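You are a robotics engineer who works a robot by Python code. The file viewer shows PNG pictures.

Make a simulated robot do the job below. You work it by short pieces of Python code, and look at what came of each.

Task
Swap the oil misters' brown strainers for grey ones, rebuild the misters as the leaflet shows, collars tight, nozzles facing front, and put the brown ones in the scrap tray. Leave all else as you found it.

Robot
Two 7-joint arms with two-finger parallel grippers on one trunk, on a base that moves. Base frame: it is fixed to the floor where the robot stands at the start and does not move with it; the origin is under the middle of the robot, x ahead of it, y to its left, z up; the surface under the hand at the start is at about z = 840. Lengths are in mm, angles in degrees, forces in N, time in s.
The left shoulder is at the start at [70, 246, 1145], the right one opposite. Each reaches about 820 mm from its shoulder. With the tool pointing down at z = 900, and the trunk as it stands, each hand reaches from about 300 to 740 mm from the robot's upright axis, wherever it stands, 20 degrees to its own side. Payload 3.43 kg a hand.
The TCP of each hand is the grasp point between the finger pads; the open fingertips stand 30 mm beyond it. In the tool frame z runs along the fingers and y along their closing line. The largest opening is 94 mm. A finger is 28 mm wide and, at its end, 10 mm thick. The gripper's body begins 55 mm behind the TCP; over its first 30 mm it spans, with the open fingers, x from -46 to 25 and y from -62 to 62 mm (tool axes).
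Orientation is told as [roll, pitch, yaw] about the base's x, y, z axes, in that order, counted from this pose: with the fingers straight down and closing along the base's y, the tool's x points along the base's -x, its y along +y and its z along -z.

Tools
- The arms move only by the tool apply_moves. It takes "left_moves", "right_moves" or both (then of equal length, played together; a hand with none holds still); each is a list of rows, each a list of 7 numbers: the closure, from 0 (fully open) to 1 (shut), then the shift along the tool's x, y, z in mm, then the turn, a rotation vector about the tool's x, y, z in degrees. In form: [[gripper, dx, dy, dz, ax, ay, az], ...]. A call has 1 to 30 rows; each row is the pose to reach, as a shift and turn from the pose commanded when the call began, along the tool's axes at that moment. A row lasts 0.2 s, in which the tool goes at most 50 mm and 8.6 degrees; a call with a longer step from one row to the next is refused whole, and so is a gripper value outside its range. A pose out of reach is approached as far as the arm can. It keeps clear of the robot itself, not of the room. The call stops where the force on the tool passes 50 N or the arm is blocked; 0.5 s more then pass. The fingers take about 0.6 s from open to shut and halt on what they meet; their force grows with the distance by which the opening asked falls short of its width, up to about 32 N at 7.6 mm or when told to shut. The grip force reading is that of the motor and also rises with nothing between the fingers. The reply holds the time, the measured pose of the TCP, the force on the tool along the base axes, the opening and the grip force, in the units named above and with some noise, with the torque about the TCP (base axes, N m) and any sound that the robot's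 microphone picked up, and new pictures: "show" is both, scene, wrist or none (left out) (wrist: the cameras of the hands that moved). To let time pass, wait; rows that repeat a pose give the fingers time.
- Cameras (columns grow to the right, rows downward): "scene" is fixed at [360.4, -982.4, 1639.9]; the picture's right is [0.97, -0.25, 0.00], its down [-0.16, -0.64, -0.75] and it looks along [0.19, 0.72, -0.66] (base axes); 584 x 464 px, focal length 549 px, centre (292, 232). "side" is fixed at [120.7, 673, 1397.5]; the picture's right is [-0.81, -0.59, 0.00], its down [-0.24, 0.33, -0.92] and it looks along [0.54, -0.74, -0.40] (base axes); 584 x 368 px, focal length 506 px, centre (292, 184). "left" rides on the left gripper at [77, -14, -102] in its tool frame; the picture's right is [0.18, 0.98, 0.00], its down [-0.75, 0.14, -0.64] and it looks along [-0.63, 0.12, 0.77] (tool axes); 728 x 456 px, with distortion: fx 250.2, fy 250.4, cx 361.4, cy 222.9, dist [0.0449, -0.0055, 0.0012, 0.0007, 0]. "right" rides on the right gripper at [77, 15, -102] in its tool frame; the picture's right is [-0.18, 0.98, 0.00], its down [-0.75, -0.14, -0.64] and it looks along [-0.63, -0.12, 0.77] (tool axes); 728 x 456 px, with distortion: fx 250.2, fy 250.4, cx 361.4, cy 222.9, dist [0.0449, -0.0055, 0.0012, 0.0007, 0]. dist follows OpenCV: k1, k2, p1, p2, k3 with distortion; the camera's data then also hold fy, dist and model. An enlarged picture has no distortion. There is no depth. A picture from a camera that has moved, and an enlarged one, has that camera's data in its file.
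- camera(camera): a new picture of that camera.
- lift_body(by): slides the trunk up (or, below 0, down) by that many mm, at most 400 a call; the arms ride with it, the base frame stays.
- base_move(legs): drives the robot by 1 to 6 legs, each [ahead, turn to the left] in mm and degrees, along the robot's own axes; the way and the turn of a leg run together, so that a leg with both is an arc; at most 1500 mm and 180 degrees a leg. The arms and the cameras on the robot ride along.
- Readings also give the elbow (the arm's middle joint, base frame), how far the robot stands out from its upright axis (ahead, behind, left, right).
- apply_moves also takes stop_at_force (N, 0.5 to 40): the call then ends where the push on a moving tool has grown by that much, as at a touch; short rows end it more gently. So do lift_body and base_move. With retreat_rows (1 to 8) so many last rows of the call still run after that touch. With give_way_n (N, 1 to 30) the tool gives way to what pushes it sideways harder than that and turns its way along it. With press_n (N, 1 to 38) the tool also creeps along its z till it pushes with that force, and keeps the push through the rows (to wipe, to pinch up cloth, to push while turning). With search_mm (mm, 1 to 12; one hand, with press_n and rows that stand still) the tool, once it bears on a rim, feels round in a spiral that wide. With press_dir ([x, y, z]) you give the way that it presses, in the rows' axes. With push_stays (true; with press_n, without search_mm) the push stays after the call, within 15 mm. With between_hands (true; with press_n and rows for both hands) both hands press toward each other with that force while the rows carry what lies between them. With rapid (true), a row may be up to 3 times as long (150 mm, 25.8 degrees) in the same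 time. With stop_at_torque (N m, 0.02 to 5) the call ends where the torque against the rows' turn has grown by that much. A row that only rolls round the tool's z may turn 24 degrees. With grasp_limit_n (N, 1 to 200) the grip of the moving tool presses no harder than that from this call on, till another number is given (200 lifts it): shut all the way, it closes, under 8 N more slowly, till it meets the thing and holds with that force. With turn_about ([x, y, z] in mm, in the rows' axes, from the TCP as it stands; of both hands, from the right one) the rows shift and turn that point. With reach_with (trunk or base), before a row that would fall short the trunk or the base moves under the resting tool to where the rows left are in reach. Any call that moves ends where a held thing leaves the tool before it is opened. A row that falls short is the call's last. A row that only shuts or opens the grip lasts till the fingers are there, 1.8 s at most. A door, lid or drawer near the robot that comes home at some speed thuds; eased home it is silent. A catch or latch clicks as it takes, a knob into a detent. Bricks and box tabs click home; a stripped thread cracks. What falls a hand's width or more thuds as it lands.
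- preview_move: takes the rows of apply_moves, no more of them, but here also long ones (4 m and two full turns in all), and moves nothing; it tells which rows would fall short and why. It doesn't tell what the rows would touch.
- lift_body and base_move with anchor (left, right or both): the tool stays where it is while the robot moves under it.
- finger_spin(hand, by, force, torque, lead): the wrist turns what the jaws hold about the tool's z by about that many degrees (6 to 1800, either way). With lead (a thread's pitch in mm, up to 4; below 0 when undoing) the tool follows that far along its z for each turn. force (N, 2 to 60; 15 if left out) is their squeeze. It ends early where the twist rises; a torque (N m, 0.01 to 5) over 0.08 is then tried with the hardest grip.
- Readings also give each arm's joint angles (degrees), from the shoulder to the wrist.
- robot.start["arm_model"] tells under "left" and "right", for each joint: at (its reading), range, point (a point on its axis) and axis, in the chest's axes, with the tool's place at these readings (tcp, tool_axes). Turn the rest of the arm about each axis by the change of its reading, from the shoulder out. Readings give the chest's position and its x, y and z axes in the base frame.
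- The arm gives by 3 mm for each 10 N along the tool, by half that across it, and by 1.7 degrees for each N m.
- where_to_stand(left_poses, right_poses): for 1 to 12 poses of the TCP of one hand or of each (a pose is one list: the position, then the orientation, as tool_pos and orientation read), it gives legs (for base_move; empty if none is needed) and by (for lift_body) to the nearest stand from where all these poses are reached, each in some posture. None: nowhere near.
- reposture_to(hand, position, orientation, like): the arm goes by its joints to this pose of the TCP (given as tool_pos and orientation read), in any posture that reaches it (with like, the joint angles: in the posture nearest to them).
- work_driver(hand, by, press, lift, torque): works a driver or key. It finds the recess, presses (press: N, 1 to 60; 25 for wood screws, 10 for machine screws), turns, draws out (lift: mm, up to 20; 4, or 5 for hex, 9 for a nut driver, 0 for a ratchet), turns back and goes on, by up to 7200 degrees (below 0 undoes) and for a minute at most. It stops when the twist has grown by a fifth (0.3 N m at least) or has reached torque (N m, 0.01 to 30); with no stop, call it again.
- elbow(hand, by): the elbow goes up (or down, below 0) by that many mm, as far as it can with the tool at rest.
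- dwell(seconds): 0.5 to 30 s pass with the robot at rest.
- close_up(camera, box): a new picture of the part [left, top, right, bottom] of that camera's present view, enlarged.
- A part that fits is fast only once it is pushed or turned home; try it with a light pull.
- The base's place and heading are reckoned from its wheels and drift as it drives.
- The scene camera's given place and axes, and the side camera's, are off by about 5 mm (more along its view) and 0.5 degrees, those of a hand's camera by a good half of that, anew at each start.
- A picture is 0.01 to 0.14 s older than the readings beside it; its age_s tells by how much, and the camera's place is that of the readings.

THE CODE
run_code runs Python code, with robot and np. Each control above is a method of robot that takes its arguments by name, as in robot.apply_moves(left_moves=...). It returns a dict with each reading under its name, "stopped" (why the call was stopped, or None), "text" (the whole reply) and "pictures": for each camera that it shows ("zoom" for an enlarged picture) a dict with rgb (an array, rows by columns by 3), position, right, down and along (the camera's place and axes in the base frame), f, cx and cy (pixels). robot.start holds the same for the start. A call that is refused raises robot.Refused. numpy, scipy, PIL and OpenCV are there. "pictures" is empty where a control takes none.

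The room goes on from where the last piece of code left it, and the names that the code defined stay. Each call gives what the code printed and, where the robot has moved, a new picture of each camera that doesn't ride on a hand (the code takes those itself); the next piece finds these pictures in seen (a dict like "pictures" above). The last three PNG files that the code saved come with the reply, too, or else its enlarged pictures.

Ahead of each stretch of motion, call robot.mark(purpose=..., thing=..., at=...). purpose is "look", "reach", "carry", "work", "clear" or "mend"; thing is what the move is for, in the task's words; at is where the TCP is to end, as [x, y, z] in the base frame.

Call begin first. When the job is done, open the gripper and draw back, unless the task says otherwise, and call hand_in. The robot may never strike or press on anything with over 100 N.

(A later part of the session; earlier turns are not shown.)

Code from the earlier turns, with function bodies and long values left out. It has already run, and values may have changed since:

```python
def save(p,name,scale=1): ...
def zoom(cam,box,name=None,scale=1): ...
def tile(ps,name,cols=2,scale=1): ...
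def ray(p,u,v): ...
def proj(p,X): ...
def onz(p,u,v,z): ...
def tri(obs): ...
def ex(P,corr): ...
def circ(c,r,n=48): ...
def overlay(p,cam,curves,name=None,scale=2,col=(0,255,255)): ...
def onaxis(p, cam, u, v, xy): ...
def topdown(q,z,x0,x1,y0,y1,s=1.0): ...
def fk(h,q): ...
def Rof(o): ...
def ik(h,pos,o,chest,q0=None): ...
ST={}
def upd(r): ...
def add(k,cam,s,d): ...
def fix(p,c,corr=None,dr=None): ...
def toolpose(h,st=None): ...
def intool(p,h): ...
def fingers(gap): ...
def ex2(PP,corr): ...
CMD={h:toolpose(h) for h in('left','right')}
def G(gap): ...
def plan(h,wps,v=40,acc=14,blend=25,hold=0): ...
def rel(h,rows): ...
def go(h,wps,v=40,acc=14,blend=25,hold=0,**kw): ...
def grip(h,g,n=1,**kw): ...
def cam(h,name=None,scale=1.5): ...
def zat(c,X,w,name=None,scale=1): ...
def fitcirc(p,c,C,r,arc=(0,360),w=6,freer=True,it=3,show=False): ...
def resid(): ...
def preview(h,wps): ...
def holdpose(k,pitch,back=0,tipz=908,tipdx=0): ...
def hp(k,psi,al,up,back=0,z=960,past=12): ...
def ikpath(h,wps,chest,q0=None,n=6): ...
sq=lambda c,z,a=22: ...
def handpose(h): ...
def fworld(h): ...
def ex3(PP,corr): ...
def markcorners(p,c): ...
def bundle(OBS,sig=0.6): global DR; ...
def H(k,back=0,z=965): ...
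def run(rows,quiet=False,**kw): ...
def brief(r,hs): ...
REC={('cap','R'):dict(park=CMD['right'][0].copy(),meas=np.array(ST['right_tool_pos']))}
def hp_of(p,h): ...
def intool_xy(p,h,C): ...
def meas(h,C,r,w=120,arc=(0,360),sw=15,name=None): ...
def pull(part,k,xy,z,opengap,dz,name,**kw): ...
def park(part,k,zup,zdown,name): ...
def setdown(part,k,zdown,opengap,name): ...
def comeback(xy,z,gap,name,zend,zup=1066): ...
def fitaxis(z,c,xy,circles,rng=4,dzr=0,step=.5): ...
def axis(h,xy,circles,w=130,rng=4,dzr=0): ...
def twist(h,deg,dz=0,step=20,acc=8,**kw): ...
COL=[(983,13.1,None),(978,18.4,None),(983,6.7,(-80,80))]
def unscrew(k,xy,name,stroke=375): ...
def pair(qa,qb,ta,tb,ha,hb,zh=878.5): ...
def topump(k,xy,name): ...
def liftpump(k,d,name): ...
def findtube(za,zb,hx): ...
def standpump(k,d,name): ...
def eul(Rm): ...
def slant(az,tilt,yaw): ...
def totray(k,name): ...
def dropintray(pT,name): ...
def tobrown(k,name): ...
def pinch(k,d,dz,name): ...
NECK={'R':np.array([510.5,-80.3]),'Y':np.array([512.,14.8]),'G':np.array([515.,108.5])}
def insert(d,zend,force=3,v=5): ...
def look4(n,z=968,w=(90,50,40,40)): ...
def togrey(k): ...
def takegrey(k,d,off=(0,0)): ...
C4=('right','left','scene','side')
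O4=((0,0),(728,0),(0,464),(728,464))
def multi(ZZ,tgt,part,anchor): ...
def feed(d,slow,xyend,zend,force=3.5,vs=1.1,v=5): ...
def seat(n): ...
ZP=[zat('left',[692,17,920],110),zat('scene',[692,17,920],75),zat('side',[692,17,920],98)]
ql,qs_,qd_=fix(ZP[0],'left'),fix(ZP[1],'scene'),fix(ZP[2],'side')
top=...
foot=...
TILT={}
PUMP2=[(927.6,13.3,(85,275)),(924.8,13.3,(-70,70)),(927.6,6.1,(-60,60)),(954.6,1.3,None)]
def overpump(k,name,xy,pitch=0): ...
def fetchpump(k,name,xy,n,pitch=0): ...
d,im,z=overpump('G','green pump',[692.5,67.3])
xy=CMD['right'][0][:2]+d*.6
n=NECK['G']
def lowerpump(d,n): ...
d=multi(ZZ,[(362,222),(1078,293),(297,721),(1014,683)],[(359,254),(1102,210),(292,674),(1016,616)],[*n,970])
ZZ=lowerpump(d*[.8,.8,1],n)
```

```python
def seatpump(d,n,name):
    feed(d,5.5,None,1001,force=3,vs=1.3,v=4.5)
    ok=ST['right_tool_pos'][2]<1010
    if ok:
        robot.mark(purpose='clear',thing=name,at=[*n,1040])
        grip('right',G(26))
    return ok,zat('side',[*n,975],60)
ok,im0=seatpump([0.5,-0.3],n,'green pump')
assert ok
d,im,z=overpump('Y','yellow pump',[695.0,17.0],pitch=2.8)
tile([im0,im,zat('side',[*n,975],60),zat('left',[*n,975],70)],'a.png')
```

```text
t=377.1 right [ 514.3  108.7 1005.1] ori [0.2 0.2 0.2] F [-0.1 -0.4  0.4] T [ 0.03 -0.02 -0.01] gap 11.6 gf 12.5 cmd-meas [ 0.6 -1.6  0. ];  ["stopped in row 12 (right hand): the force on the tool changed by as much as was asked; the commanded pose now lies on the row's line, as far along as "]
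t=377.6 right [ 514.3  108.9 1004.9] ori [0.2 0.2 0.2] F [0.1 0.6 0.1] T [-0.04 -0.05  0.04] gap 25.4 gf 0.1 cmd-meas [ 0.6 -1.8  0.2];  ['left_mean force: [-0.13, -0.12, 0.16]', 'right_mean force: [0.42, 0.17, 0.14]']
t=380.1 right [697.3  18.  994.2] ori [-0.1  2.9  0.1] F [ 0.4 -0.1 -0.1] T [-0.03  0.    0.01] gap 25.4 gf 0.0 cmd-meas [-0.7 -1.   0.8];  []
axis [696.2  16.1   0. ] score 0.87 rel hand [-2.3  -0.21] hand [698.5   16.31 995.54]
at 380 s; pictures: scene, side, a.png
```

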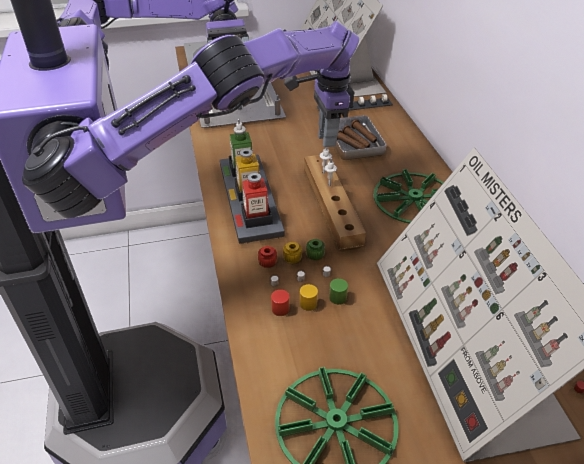

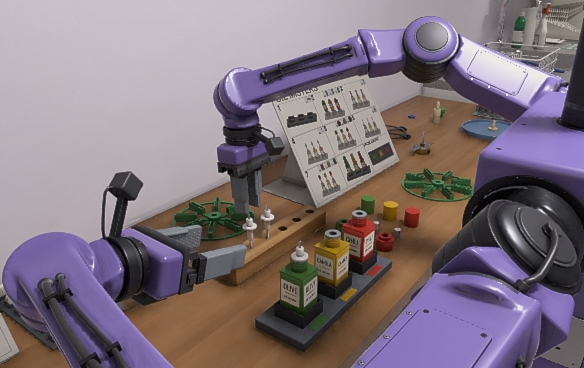

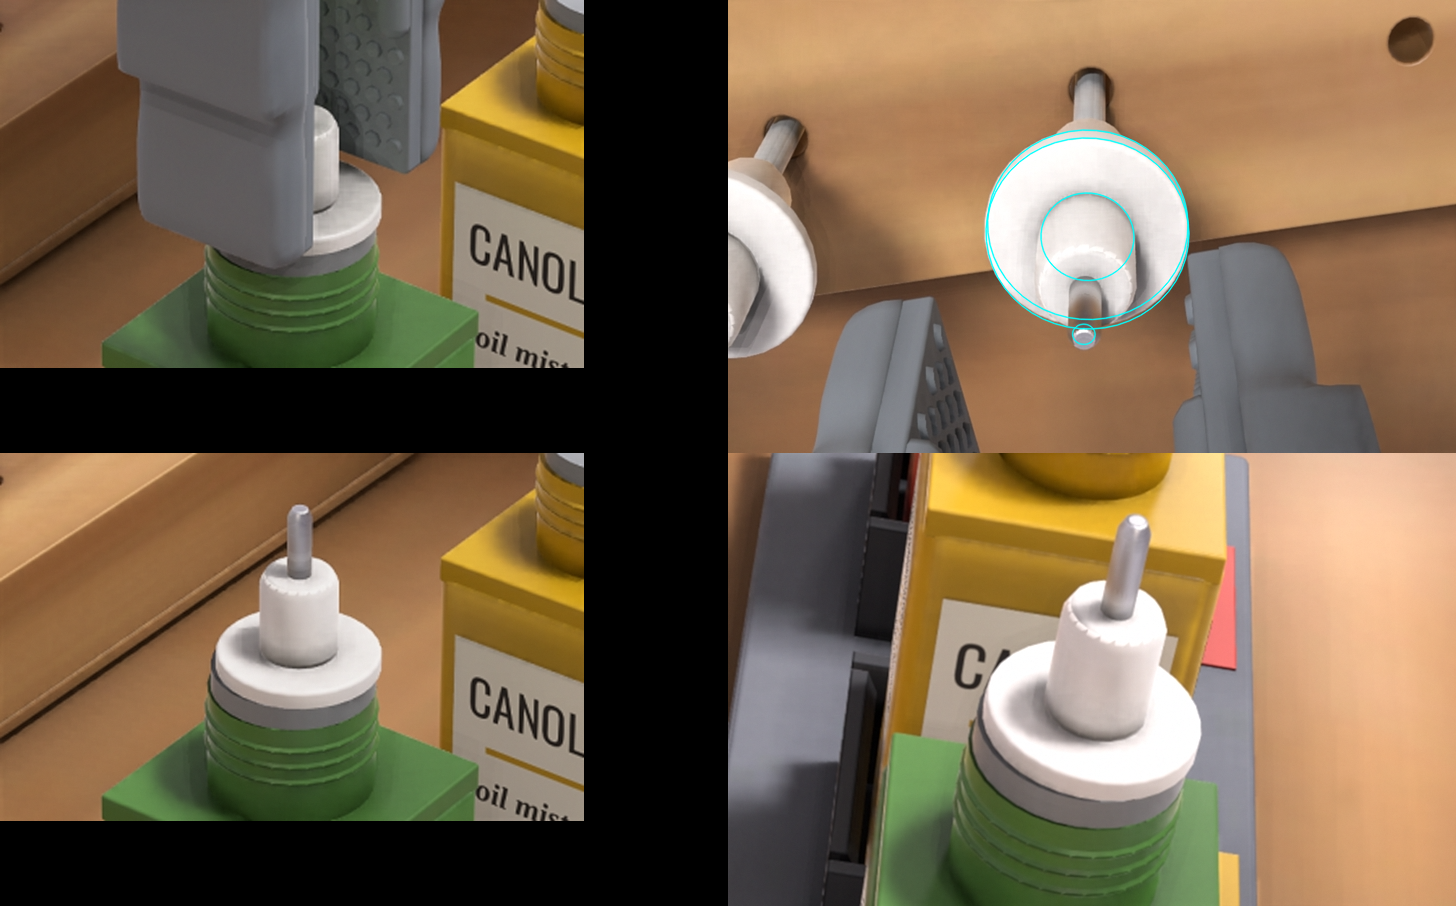

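```python
ZZ=fetchpump('Y','yellow pump',np.array([695.3,16.9]),np.array([511.6,13.8]),pitch=2.8)
```

```text
t=381.5 right [695.7  17.7 960.2] ori [-0.2  2.9  0.1] F [ 0.   0.2 -1.2] T [-0.02 -0.02  0.  ] gap 21.9 gf 0.0 cmd-meas [-0.4 -0.8  1.8];  []
t=382.6 right [696.2  18.3 961.9] ori [-0.1  3.   0.1] F [-0.8 -0.1  0.9] T [-0.02  0.02 -0.04] gap 11.7 gf 13.0 cmd-meas [-0.9 -1.4  0.1];  ['left_mean force: [0.19, 0.05, -0.16]', 'right_mean force: [-0.08, 0.0, 0.23]']
t=385.8 right [ 512.2   15.2 1094.9] ori [ 0.1 -0.1  0.1] F [-0.3  0.  -0.5] T [-0.01  0.    0.03] gap 11.7 gf 12.6 cmd-meas [-0.6 -1.4  0.1];  []
at 386 s; pictures: scene, side, a.png
```

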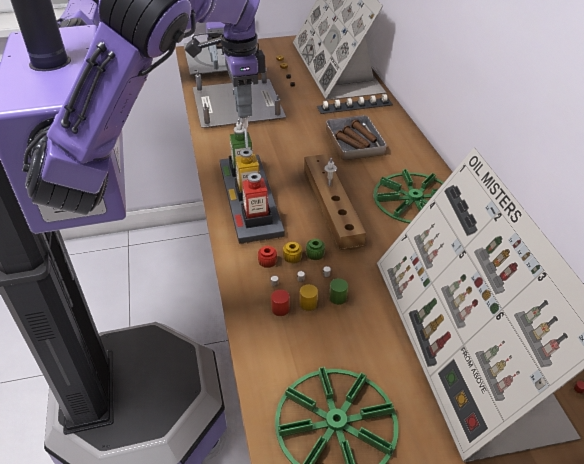

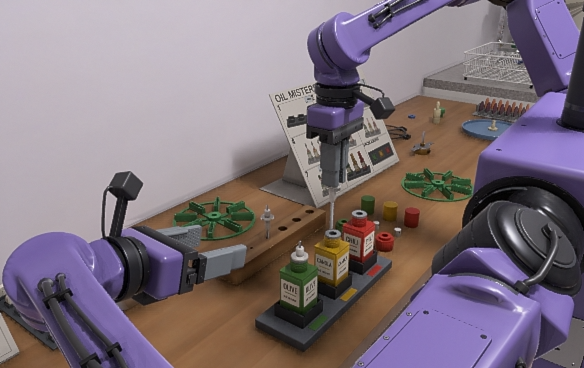

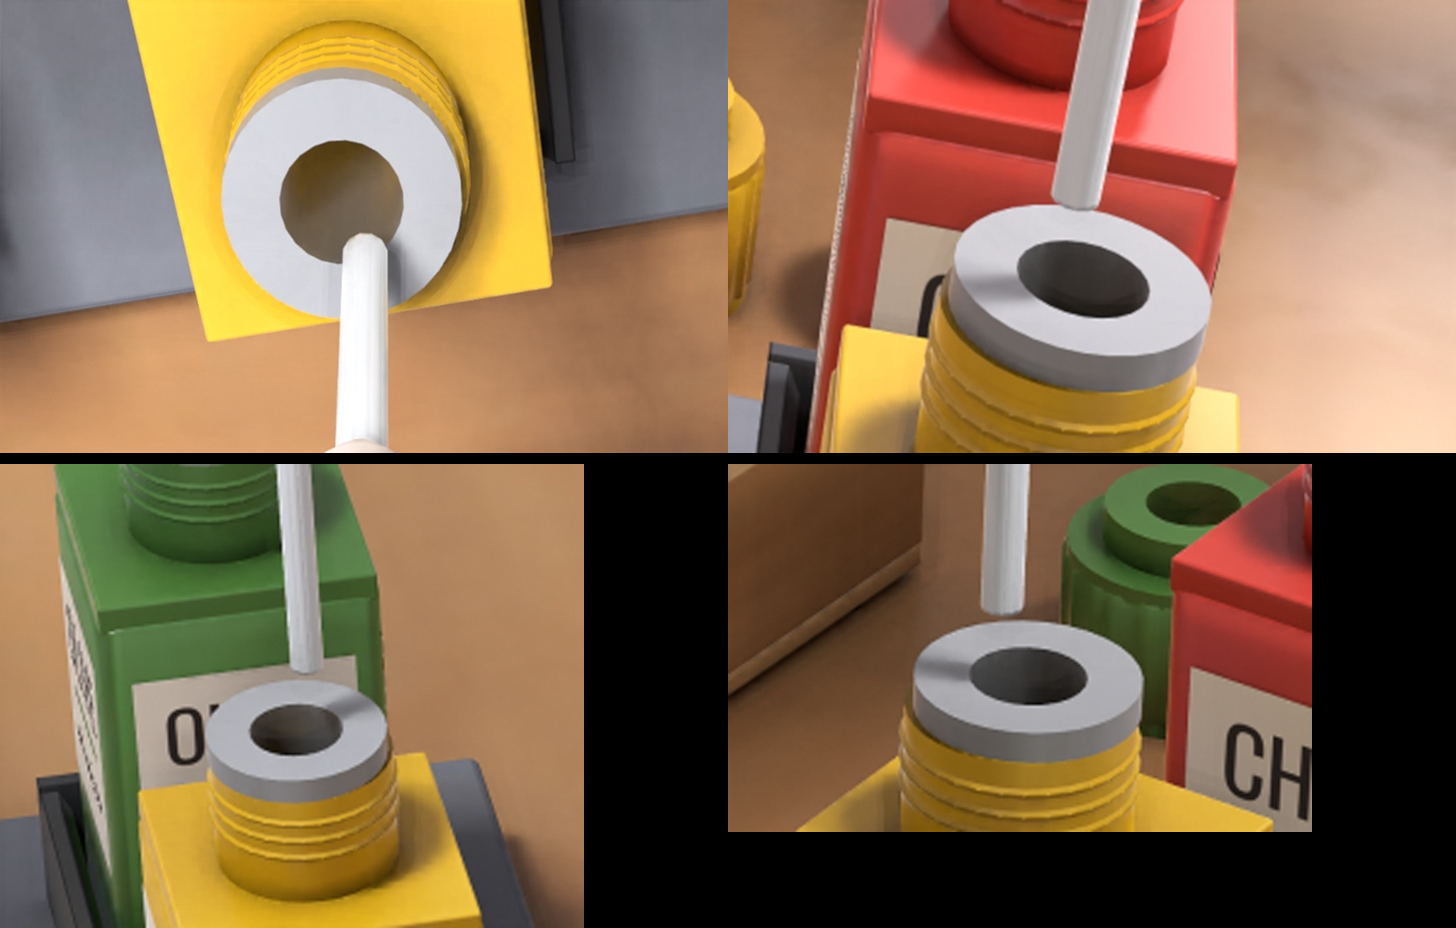

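```python
n=NECK['Y']
d=multi(ZZ,[(341,201),(1083,279),(296,729),(1028,675)],[(365,256),(1077,197),(307,665),(1002,606)],[*n,970])
ZZ=lowerpump(d*[.65,.6,1],n)
```

```text
offset [-2.65 -2.22 -9.44] [0.3, 0.2, 0.0, 0.1]
t=388.2 right [ 509.1   13.6 1032.2] ori [ 0.1 -0.1  0.1] F [0.1 1.5 0.2] T [ 0.   -0.02  0.  ] gap 11.7 gf 12.9 cmd-meas [ 0.8 -1.1 -0.6];  []
at 388 s; pictures: scene, side, a.png
```

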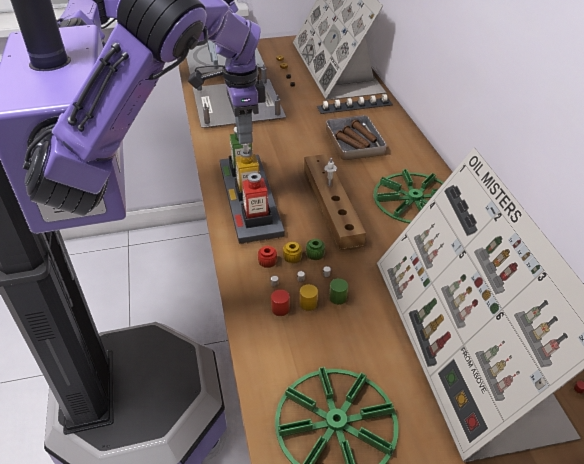

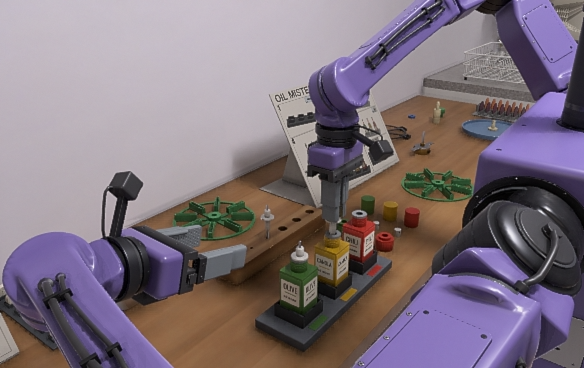

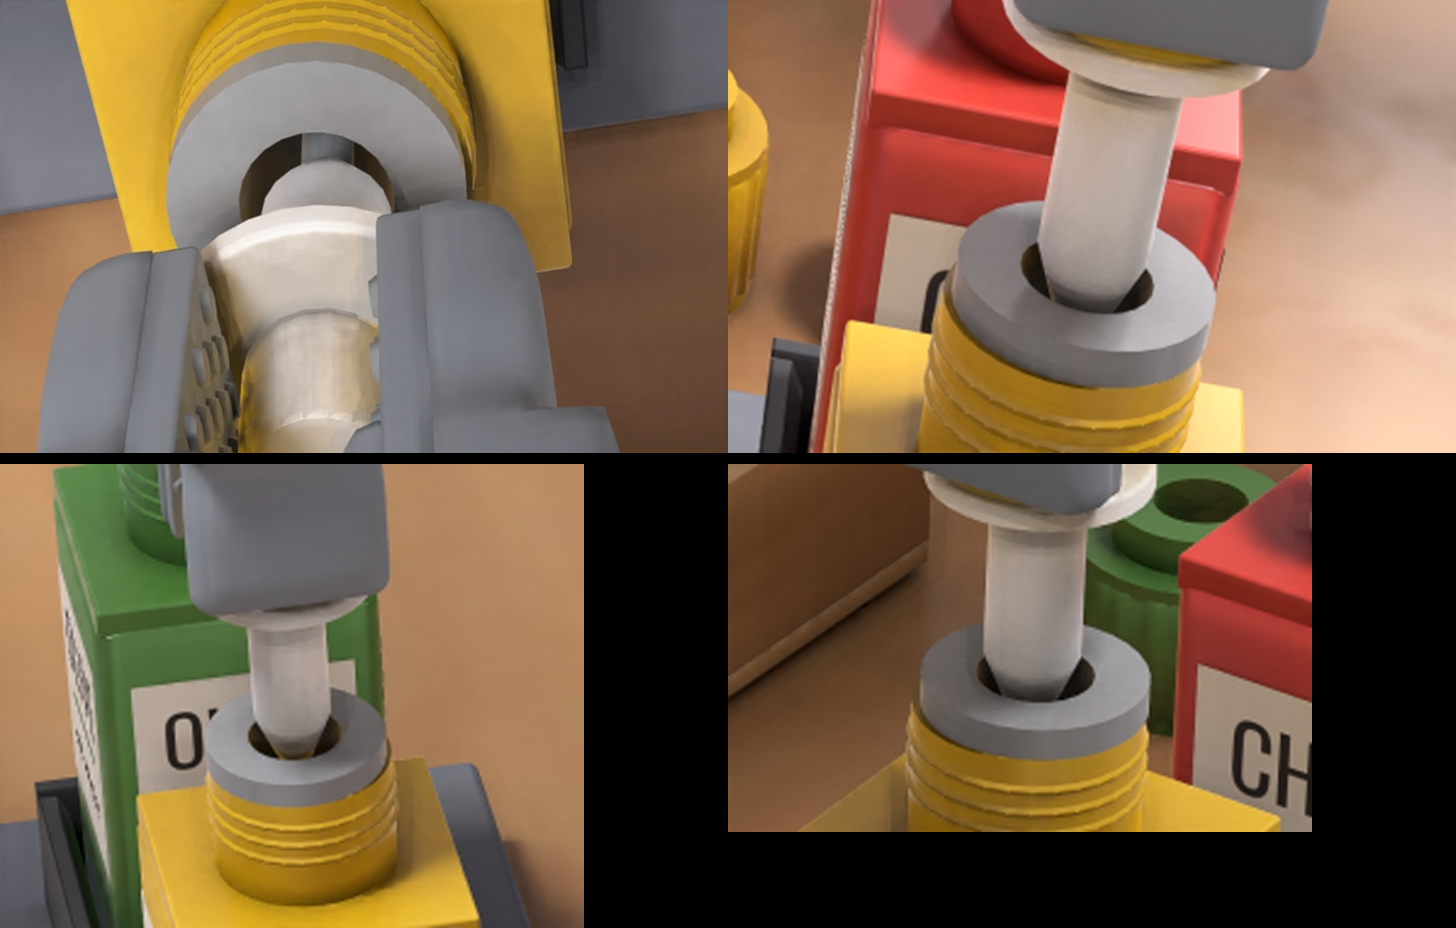

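```python
n=NECK['Y']
robot.mark(purpose='carry',thing='yellow pump',at=[*n,1005])
ok,im0=seatpump([0.2,-0.5],n,'yellow pump'); print(ok)
ZZ=look4(n,978,(90,60,60,60))
```

```text
t=391.3 right [ 509.4   12.2 1005.9] ori [ 0.1 -0.1  0.1] F [0.4 0.5 1. ] T [ 0.03 -0.02  0.01] gap 11.7 gf 13.0 cmd-meas [ 0.7 -0.2  0. ];  ["stopped in row 12 (right hand): the force on the tool changed by as much as was asked; the commanded pose now lies on the row's line, as far along as "]
t=391.8 right [ 509.5   12.4 1005.7] ori [ 0.1 -0.1  0.1] F [-0.6  1.3 -0.7] T [ 0.   -0.02  0.01] gap 25.6 gf 0.0 cmd-meas [ 0.6 -0.4  0.2];  ['left_mean force: [0.0, -0.14, -0.19]', 'right_mean force: [-0.16, -0.15, 0.37]']
True
at 392 s; pictures: scene, side, a.png
```

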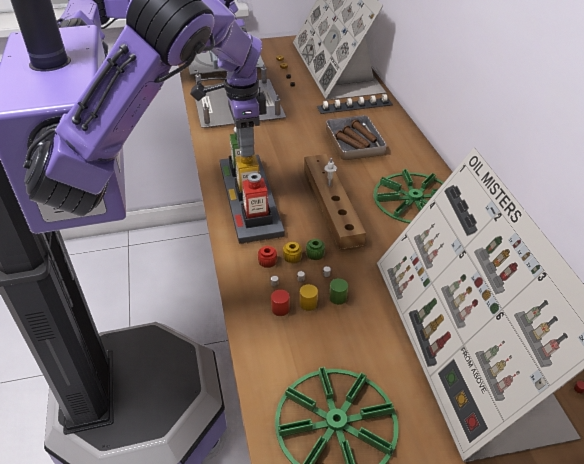

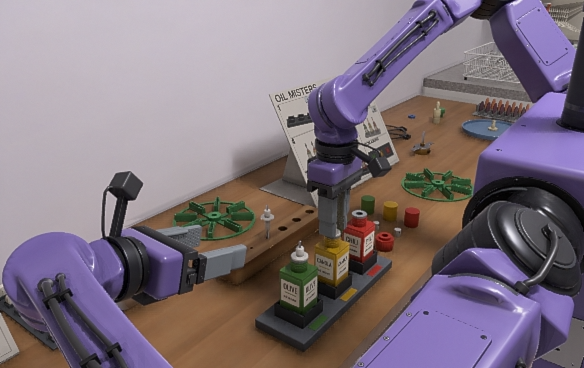

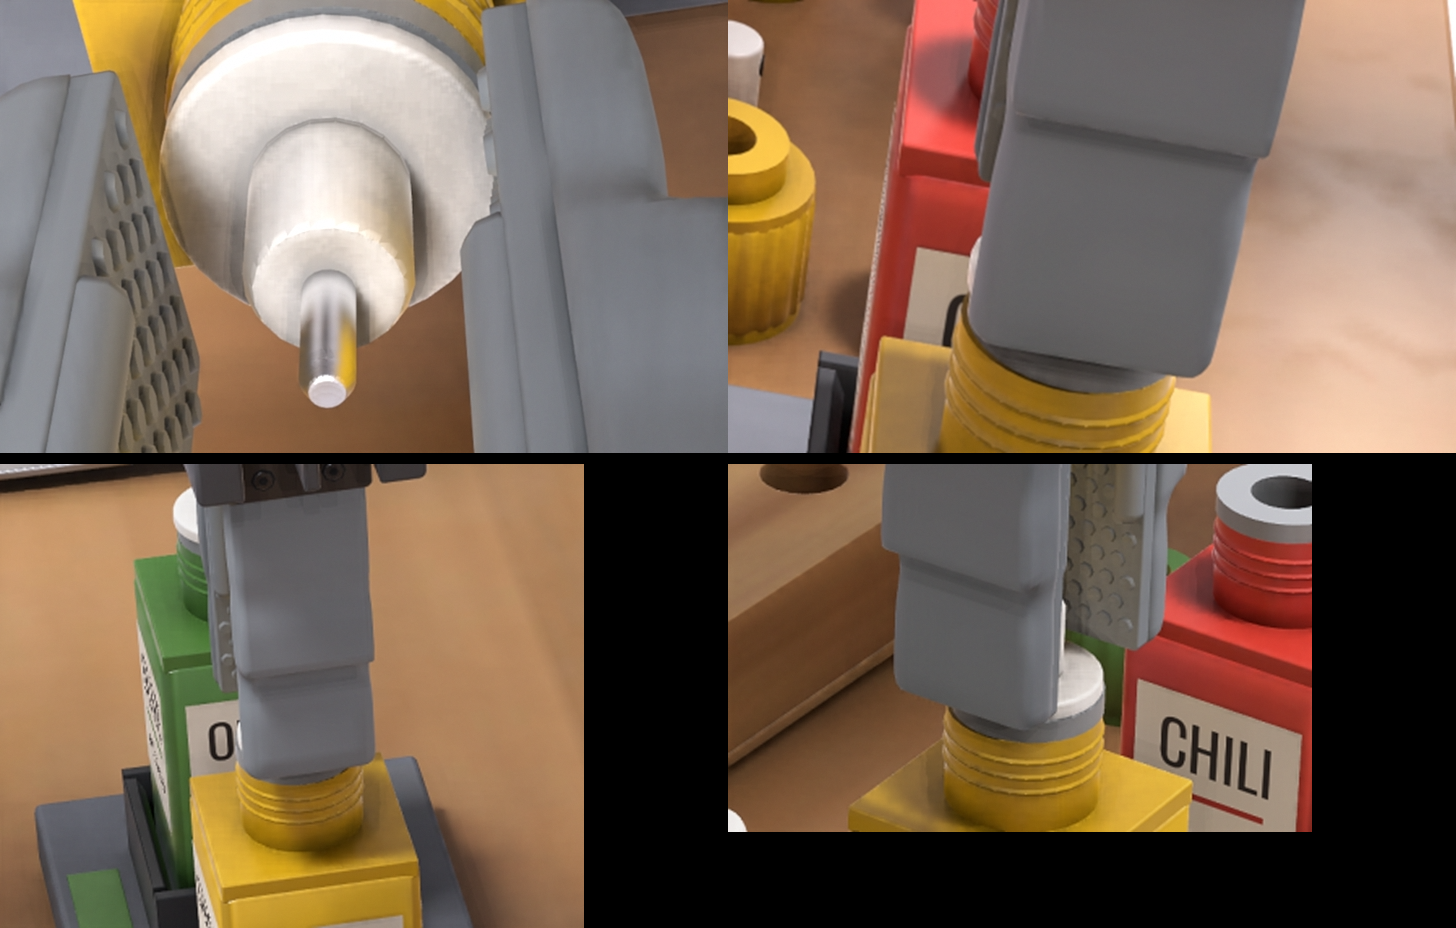

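```python
d,im,z=overpump('R','red pump',[690.8,-32.8]); print(d)
tile([im,zat('side',[510,13,978],70)],'a.png')
```

```text
t=394.2 right [691.4 -29.6 994.5] ori [0.  0.  0.1] F [-0.2  0.8  1.3] T [0.01 0.   0.02] gap 25.6 gf 0.1 cmd-meas [-0.6 -3.2  0.5];  []
axis [693.1 -33.6   0. ] score 1.03 rel hand [ 0.26 -2.69] hand [692.84 -30.91 995.54]
[ 0.26 -2.69]
at 394 s; pictures: scene, side, a.png
```

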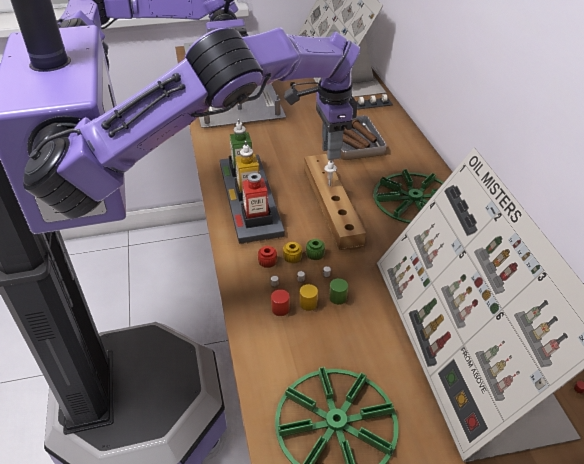

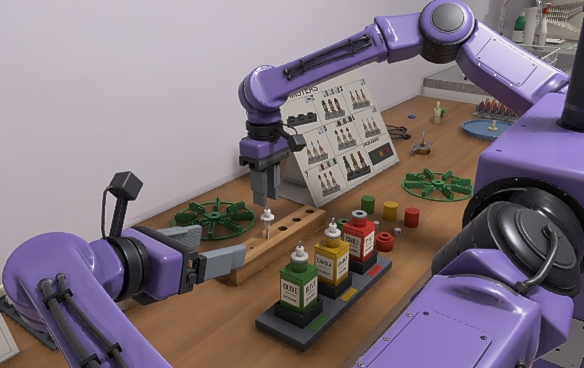

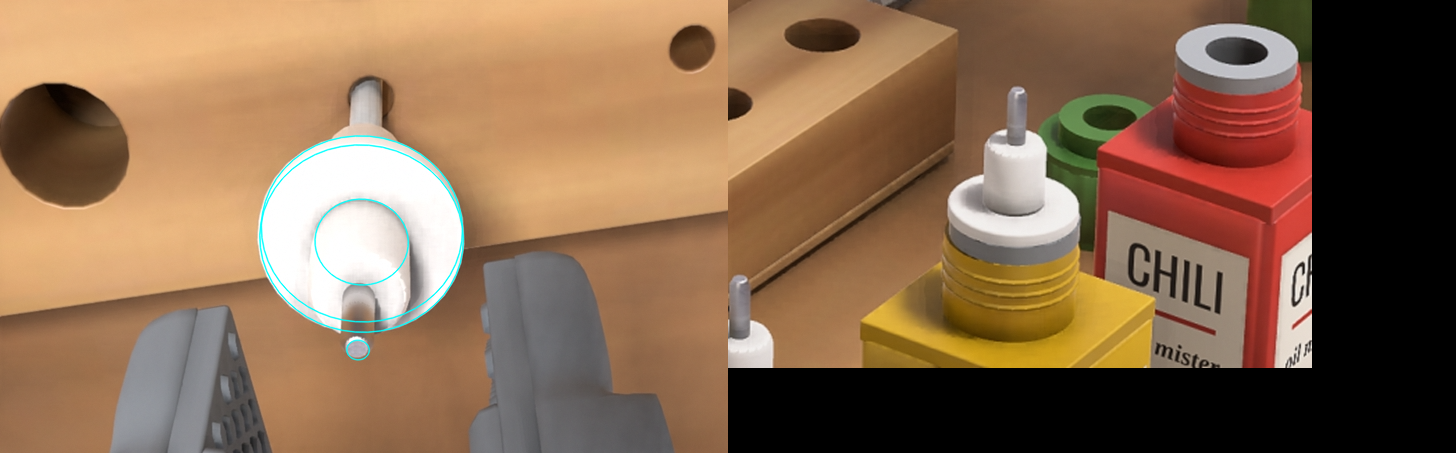

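```python
ZZ=fetchpump('R','red pump',CMD['right'][0][:2]+d*.45,np.array([509,-79.5]))
print(C4,O4)
```

```text
t=395.5 right [690.8 -33.  960.9] ori [0.  0.  0.1] F [0.3 0.  0.1] T [-0.02  0.02 -0.03] gap 22.2 gf 0.0 cmd-meas [ 0.1 -1.   1.1];  []
t=396.6 right [691.1 -32.6 958.7] ori [-0.1  0.   0. ] F [0.7 0.3 0.3] T [-0.03  0.02  0.02] gap 11.8 gf 13.4 cmd-meas [-0.2 -1.4  3.3];  ['left_mean force: [-0.19, -0.09, 0.04]', 'right_mean force: [-0.07, -0.05, 0.09]']
t=399.8 right [ 508.   -78.9 1094.4] ori [-0.1  0.   0. ] F [ 0.8 -0.4  0.5] T [0.   0.02 0.03] gap 11.8 gf 13.5 cmd-meas [ 1.  -0.6  0.6];  []
('right', 'left', 'scene', 'side') ((0, 0), (728, 0), (0, 464), (728, 464))
at 400 s; pictures: scene, side, a.png
```

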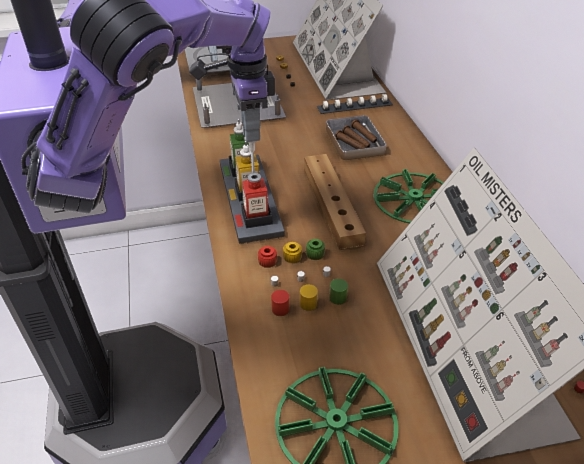

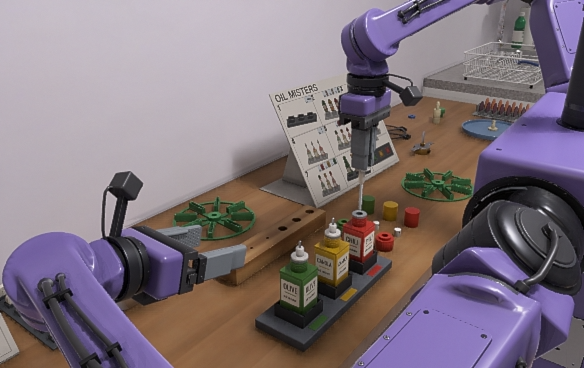

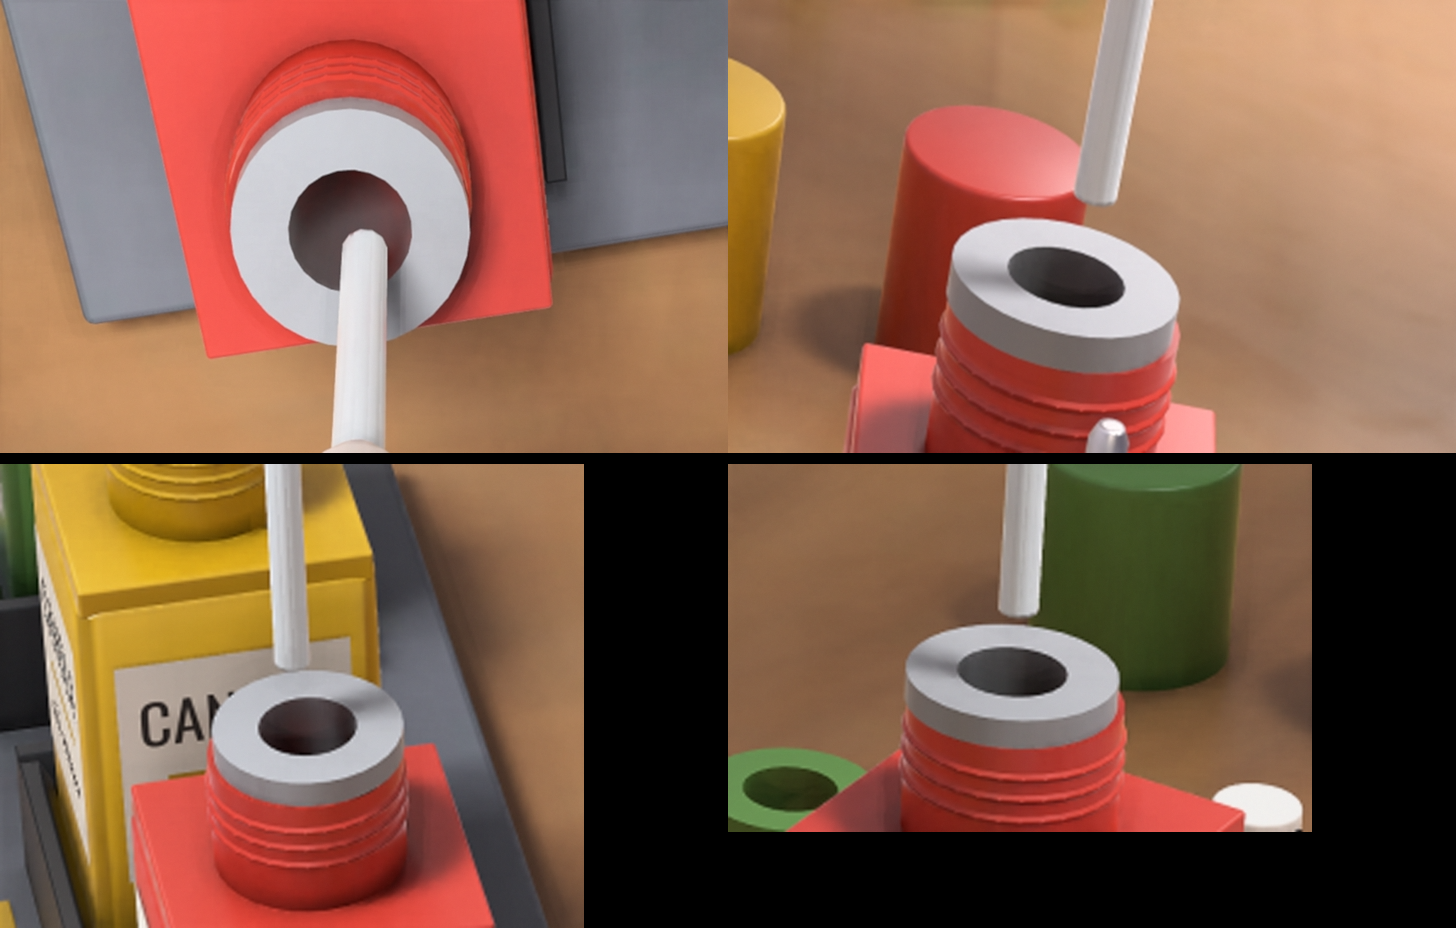

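```python
n=NECK['R']
d=multi(ZZ,[(350,230),(1066,277),(307,726),(1012,671)],[(364,250),(1097,196),(291,659),(1019,609)],[*n,969])
dd=d.copy(); dd[:2]*=0.8
ZZ=lowerpump(dd,n)
```

```text
offset [  1.45  -2.05 -10.15] [0.2, 0.2, 0.2, 0.1]
t=402.5 right [ 509.6  -80.6 1028.9] ori [-0.1  0.   0. ] F [1.5 0.5 0. ] T [-0.02  0.    0.01] gap 11.8 gf 13.2 cmd-meas [ 0.6 -0.5  1.9];  []
at 402 s; pictures: scene, side, a.png
```

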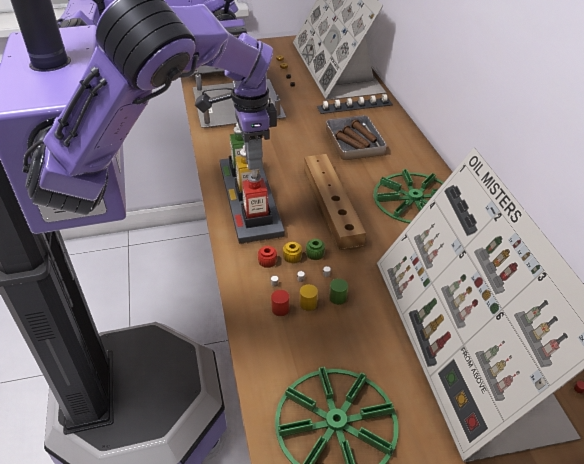

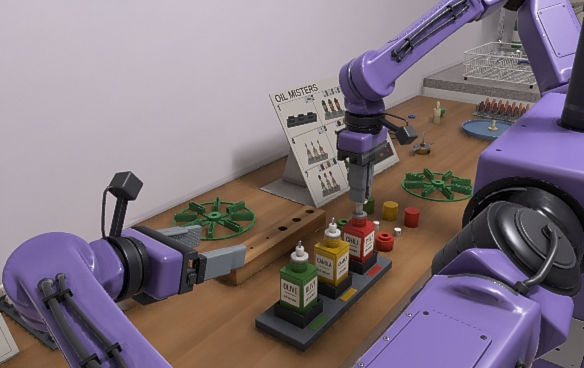

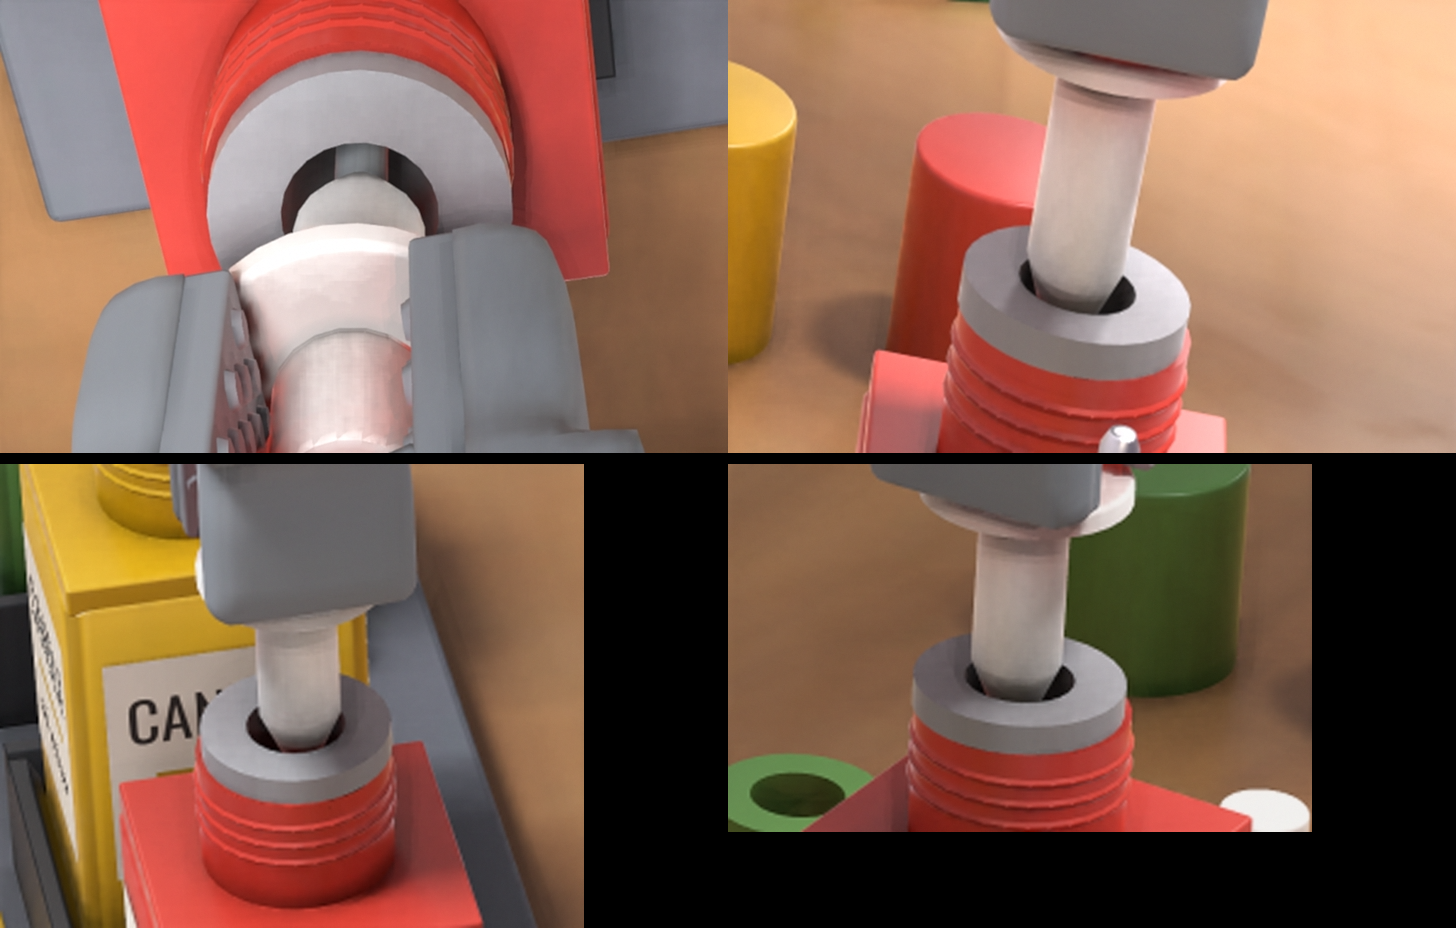

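```python
ok,im0=seatpump([-0.2,0.2],n,'red pump'); print(ok)
ZZ=look4(n,978,(90,60,60,60))
print(COL); print(REC)
```

```text
t=405.6 right [ 510.4  -78.9 1003.6] ori [-0.1 -0.1  0. ] F [-0.5 -0.4  0.5] T [ 0.01 -0.02  0.01] gap 11.8 gf 12.8 cmd-meas [-0.4 -2.  -0. ];  ["stopped in row 12 (right hand): the force on the tool changed by as much as was asked; the commanded pose now lies on the row's line, as far along as "]
t=406.1 right [ 510.   -79.9 1003.7] ori [-0.1  0.   0. ] F [0.2 0.5 0.3] T [ 0.01 -0.01 -0.01] gap 25.6 gf 0.1 cmd-meas [-0.  -1.  -0.1];  ['left_mean force: [-0.05, -0.05, -0.23]', 'right_mean force: [-0.02, -0.07, 0.19]']
True
[(983, 13.1, None), (978, 18.4, None), (983, 6.7, (-80, 80))]
{('cap', 'R'): {'park': array([ 505. , -330. ,  882.8]), 'meas': array([ 506.3, -330. ,  882.8])}, ('noz', 'R'): {'cmd': array([ 506.8,  -82.8, 1023.5]), 'meas': array([ 507. ,  -82.9, 1022.6]), 'park': array([ 505.  , -265.  ,  871.88]), 'pmeas': array([ 505.5, -263. ,  871.9])}, ('cap', 'Y'): {'cmd': array([ 512.4,   11. , 1019. ]), 'meas': array([ 512.6,   11.7, 1020.6]), 'park': array([ 560.  , -330.  ,  883.71]), 'pmeas': array([ 560.6, -330.2,  883.7])}, ('noz', 'Y'): {'cmd': array([ 510.4,   11.9, 1025. ]), 'meas': array([ 509.2,   12.4, 1025.8]), 'park': array([ 560.  , -265.  ,  874.48]), 'pmeas': array([ 560.3, -265.1,  874.5])}, ('cap', 'G'): {'cmd': array([ 514.1,  107. , 1021.5]), 'meas': array([ 514. ,  107.2, 1021.1]), 'park': array([ 615.  , -330.  ,  885.42]), 'pmeas': array([ 616.7, -329.4,  885.4])}, ('noz', 'G'): {'cmd': array([ 513.75,  106.51, 1025.  ]), 'meas': array([ 514.1,  106.9, 1025.1]), 'park': array([ 615.  , -265.  ,  873.32]), 'pmeas': array([ 614.8, -263.6,  873.3])}, ('col', 'R'): {'park': array([ 505., -200.,  876.]), 'pmeas': array([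 504.9, -198.5,  876.8])}, ('col', 'Y'): {'park': array([ 560.  , -200.  ,  874.19]), 'pmeas': array([ 559.3, -197.8,  874.2])}, ('col', 'G'): {'park': array([ 608.  , -202.  ,  872.12]), 'pmeas': array([ 607.6, -201.3,  872.1])}, ('pump', 'R'): {'cmd': array([ 509.1,  -79. , 1006. ]), 'meas': array([ 509.1,  -78.6, 1006.3]), 'park': array([690.62, -32.44, 962.69]), 'pmeas': array([690.1, -31.9, 962.7])}, ('pump', 'Y'): {'cmd': array([ 511.35,   14.77, 1006.  ]), 'meas': array([ 512.1,   15.6, 1005.4]), 'park': array([691.5 ,  16.8 , 962.11]), 'pmeas': array([691.1,  17.4, 962.1])}, ('pump', 'G'): {'cmd': array([ 514.8,  108. , 1006. ]), 'meas': array([ 512.7,  110.7, 1006.1]), 'park': array([691.69,  68.32, 961.79]), 'pmeas': array([692.3,  69.2, 961.8])}, ('brown', 'G'): {'cmd': array([515. , 108.2, 996.4]), 'meas': array([514.7, 108.2, 995.9]), 'hp': array([515.21, 109.72, 996.92])}, ('brown', 'Y'): {'cmd': array([511. ,  14.5, 995.4]), 'meas': array([511. ,  14.7, 996.3]), 'hp': array([512.09,  16.14, 997.3 ])}, ('brown', 'R'): {'cmd': array([509.6, -80.5, 996.6]), 'meas': array([509.5, -79.9, 995.1]), 'hp': array([510.31, -78.49, 998.15])}}
at 406 s; pictures: scene, side, a.png
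```

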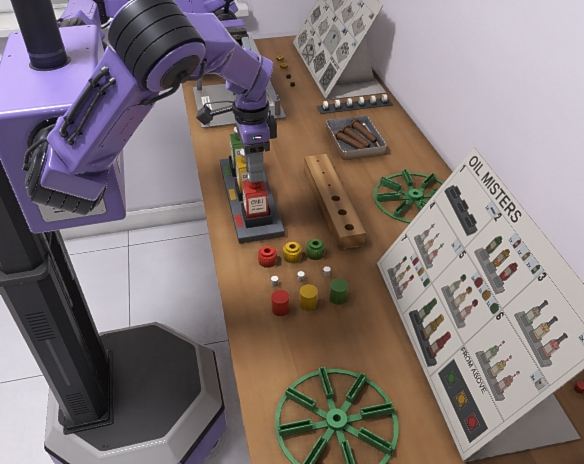

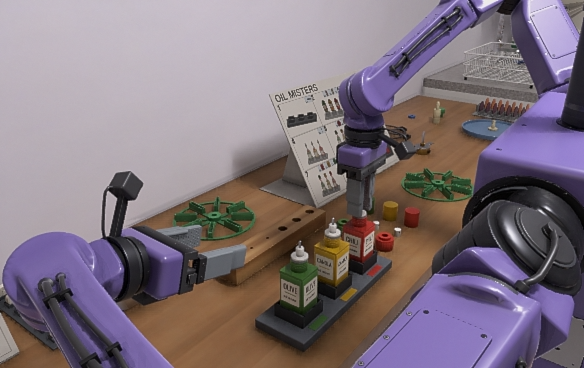

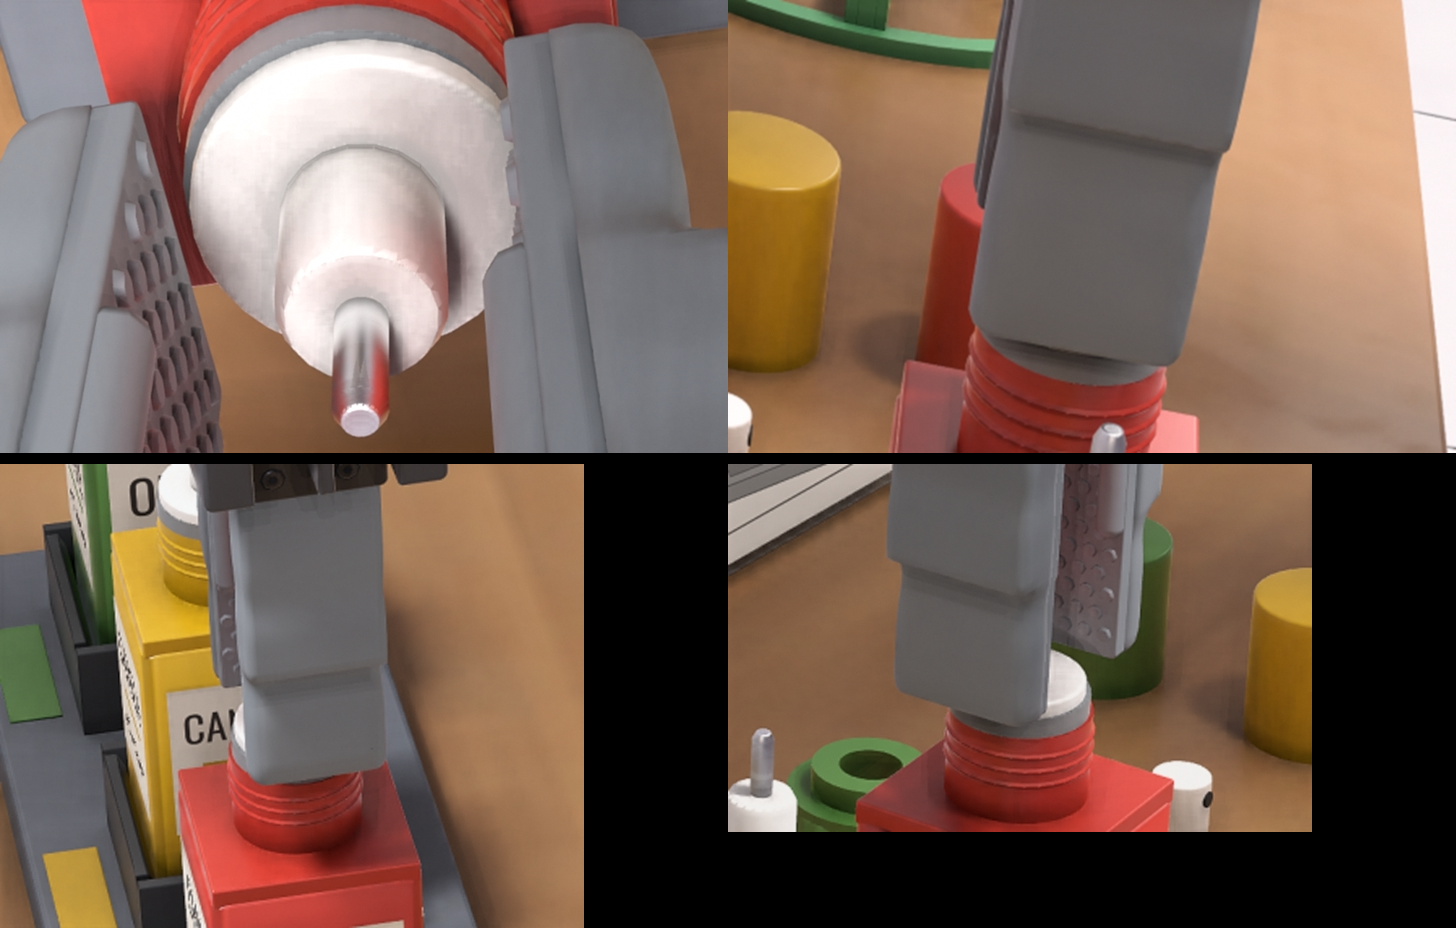

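```python
COL2=[(874,13.1,None),(869,18.4,None),(874,6.7,None)]
c=CMD['right'][0]
xy=np.array([505,-199.])
wps=[([c[0],c[1],1040],[0,0,15],G(30)),([507,-170,1040],[0,0,90],G(44)),([*xy,975],[0,0,160],G(50)),([*xy,930],[0,0,180]),([*xy,912],)]
print(preview('right',wps))
```

```text
Traceback (most recent call last):
  File "code114", line 5, in <module>
    print(preview('right',wps))
          ~~~~~~~^^^^^^^^^^^^^
  File "code19", line 3, in preview
    rows=[(np.array(w[0],float),Rof(w[1]),w[2] if len(w)>2 else GR[h]) for w in wps]
                                    ~^^^
IndexError: tuple index out of range
at 406 s; pictures: none, as the robot has not moved
```

```python
wps=[([c[0],c[1],1040],[0,0,12],G(30)),([507,-175,1040],[0,0,90],G(44)),([*xy,975],[0,0,155],G(50)),([*xy,930],[0,0,180]),([*xy,912],[0,0,180])]
pv=preview('right',wps); print(pv)
robot.mark(purpose='reach',thing='red collar',at=[*xy,876])
go('right',wps,v=42,acc=12,blend=[15,30,30,10])
print(ST['right_joint angles'],ST["right joints allow a turn about the tool's z of"])
d,im,z=axis('right',xy,COL2,w=130,rng=5); tile([im],'a.png')
```

```text
{'stopped': None, 'text': 'every row is in reach', 'every row is in reach': '', 'pictures': {}}
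t=412.3 right [ 506.6 -198.7  912.4] ori [  0.   -0.1 179.8] F [-0.3  0.2  0.2] T [0.   0.02 0.03] gap 49.4 gf 0.1 cmd-meas [-1.6 -0.3 -0.4];  []
[110.7, 60.3, 61.1, 130.3, -62.5, -89.9, -86.1] [360.0, -90.0]
axis [ 507.1 -196.7    0. ] score 0.79 rel hand [ 3.55 -1.03] hand [ 503.55 -195.67  912.28]
at 412 s; pictures: scene, side, a.png
```

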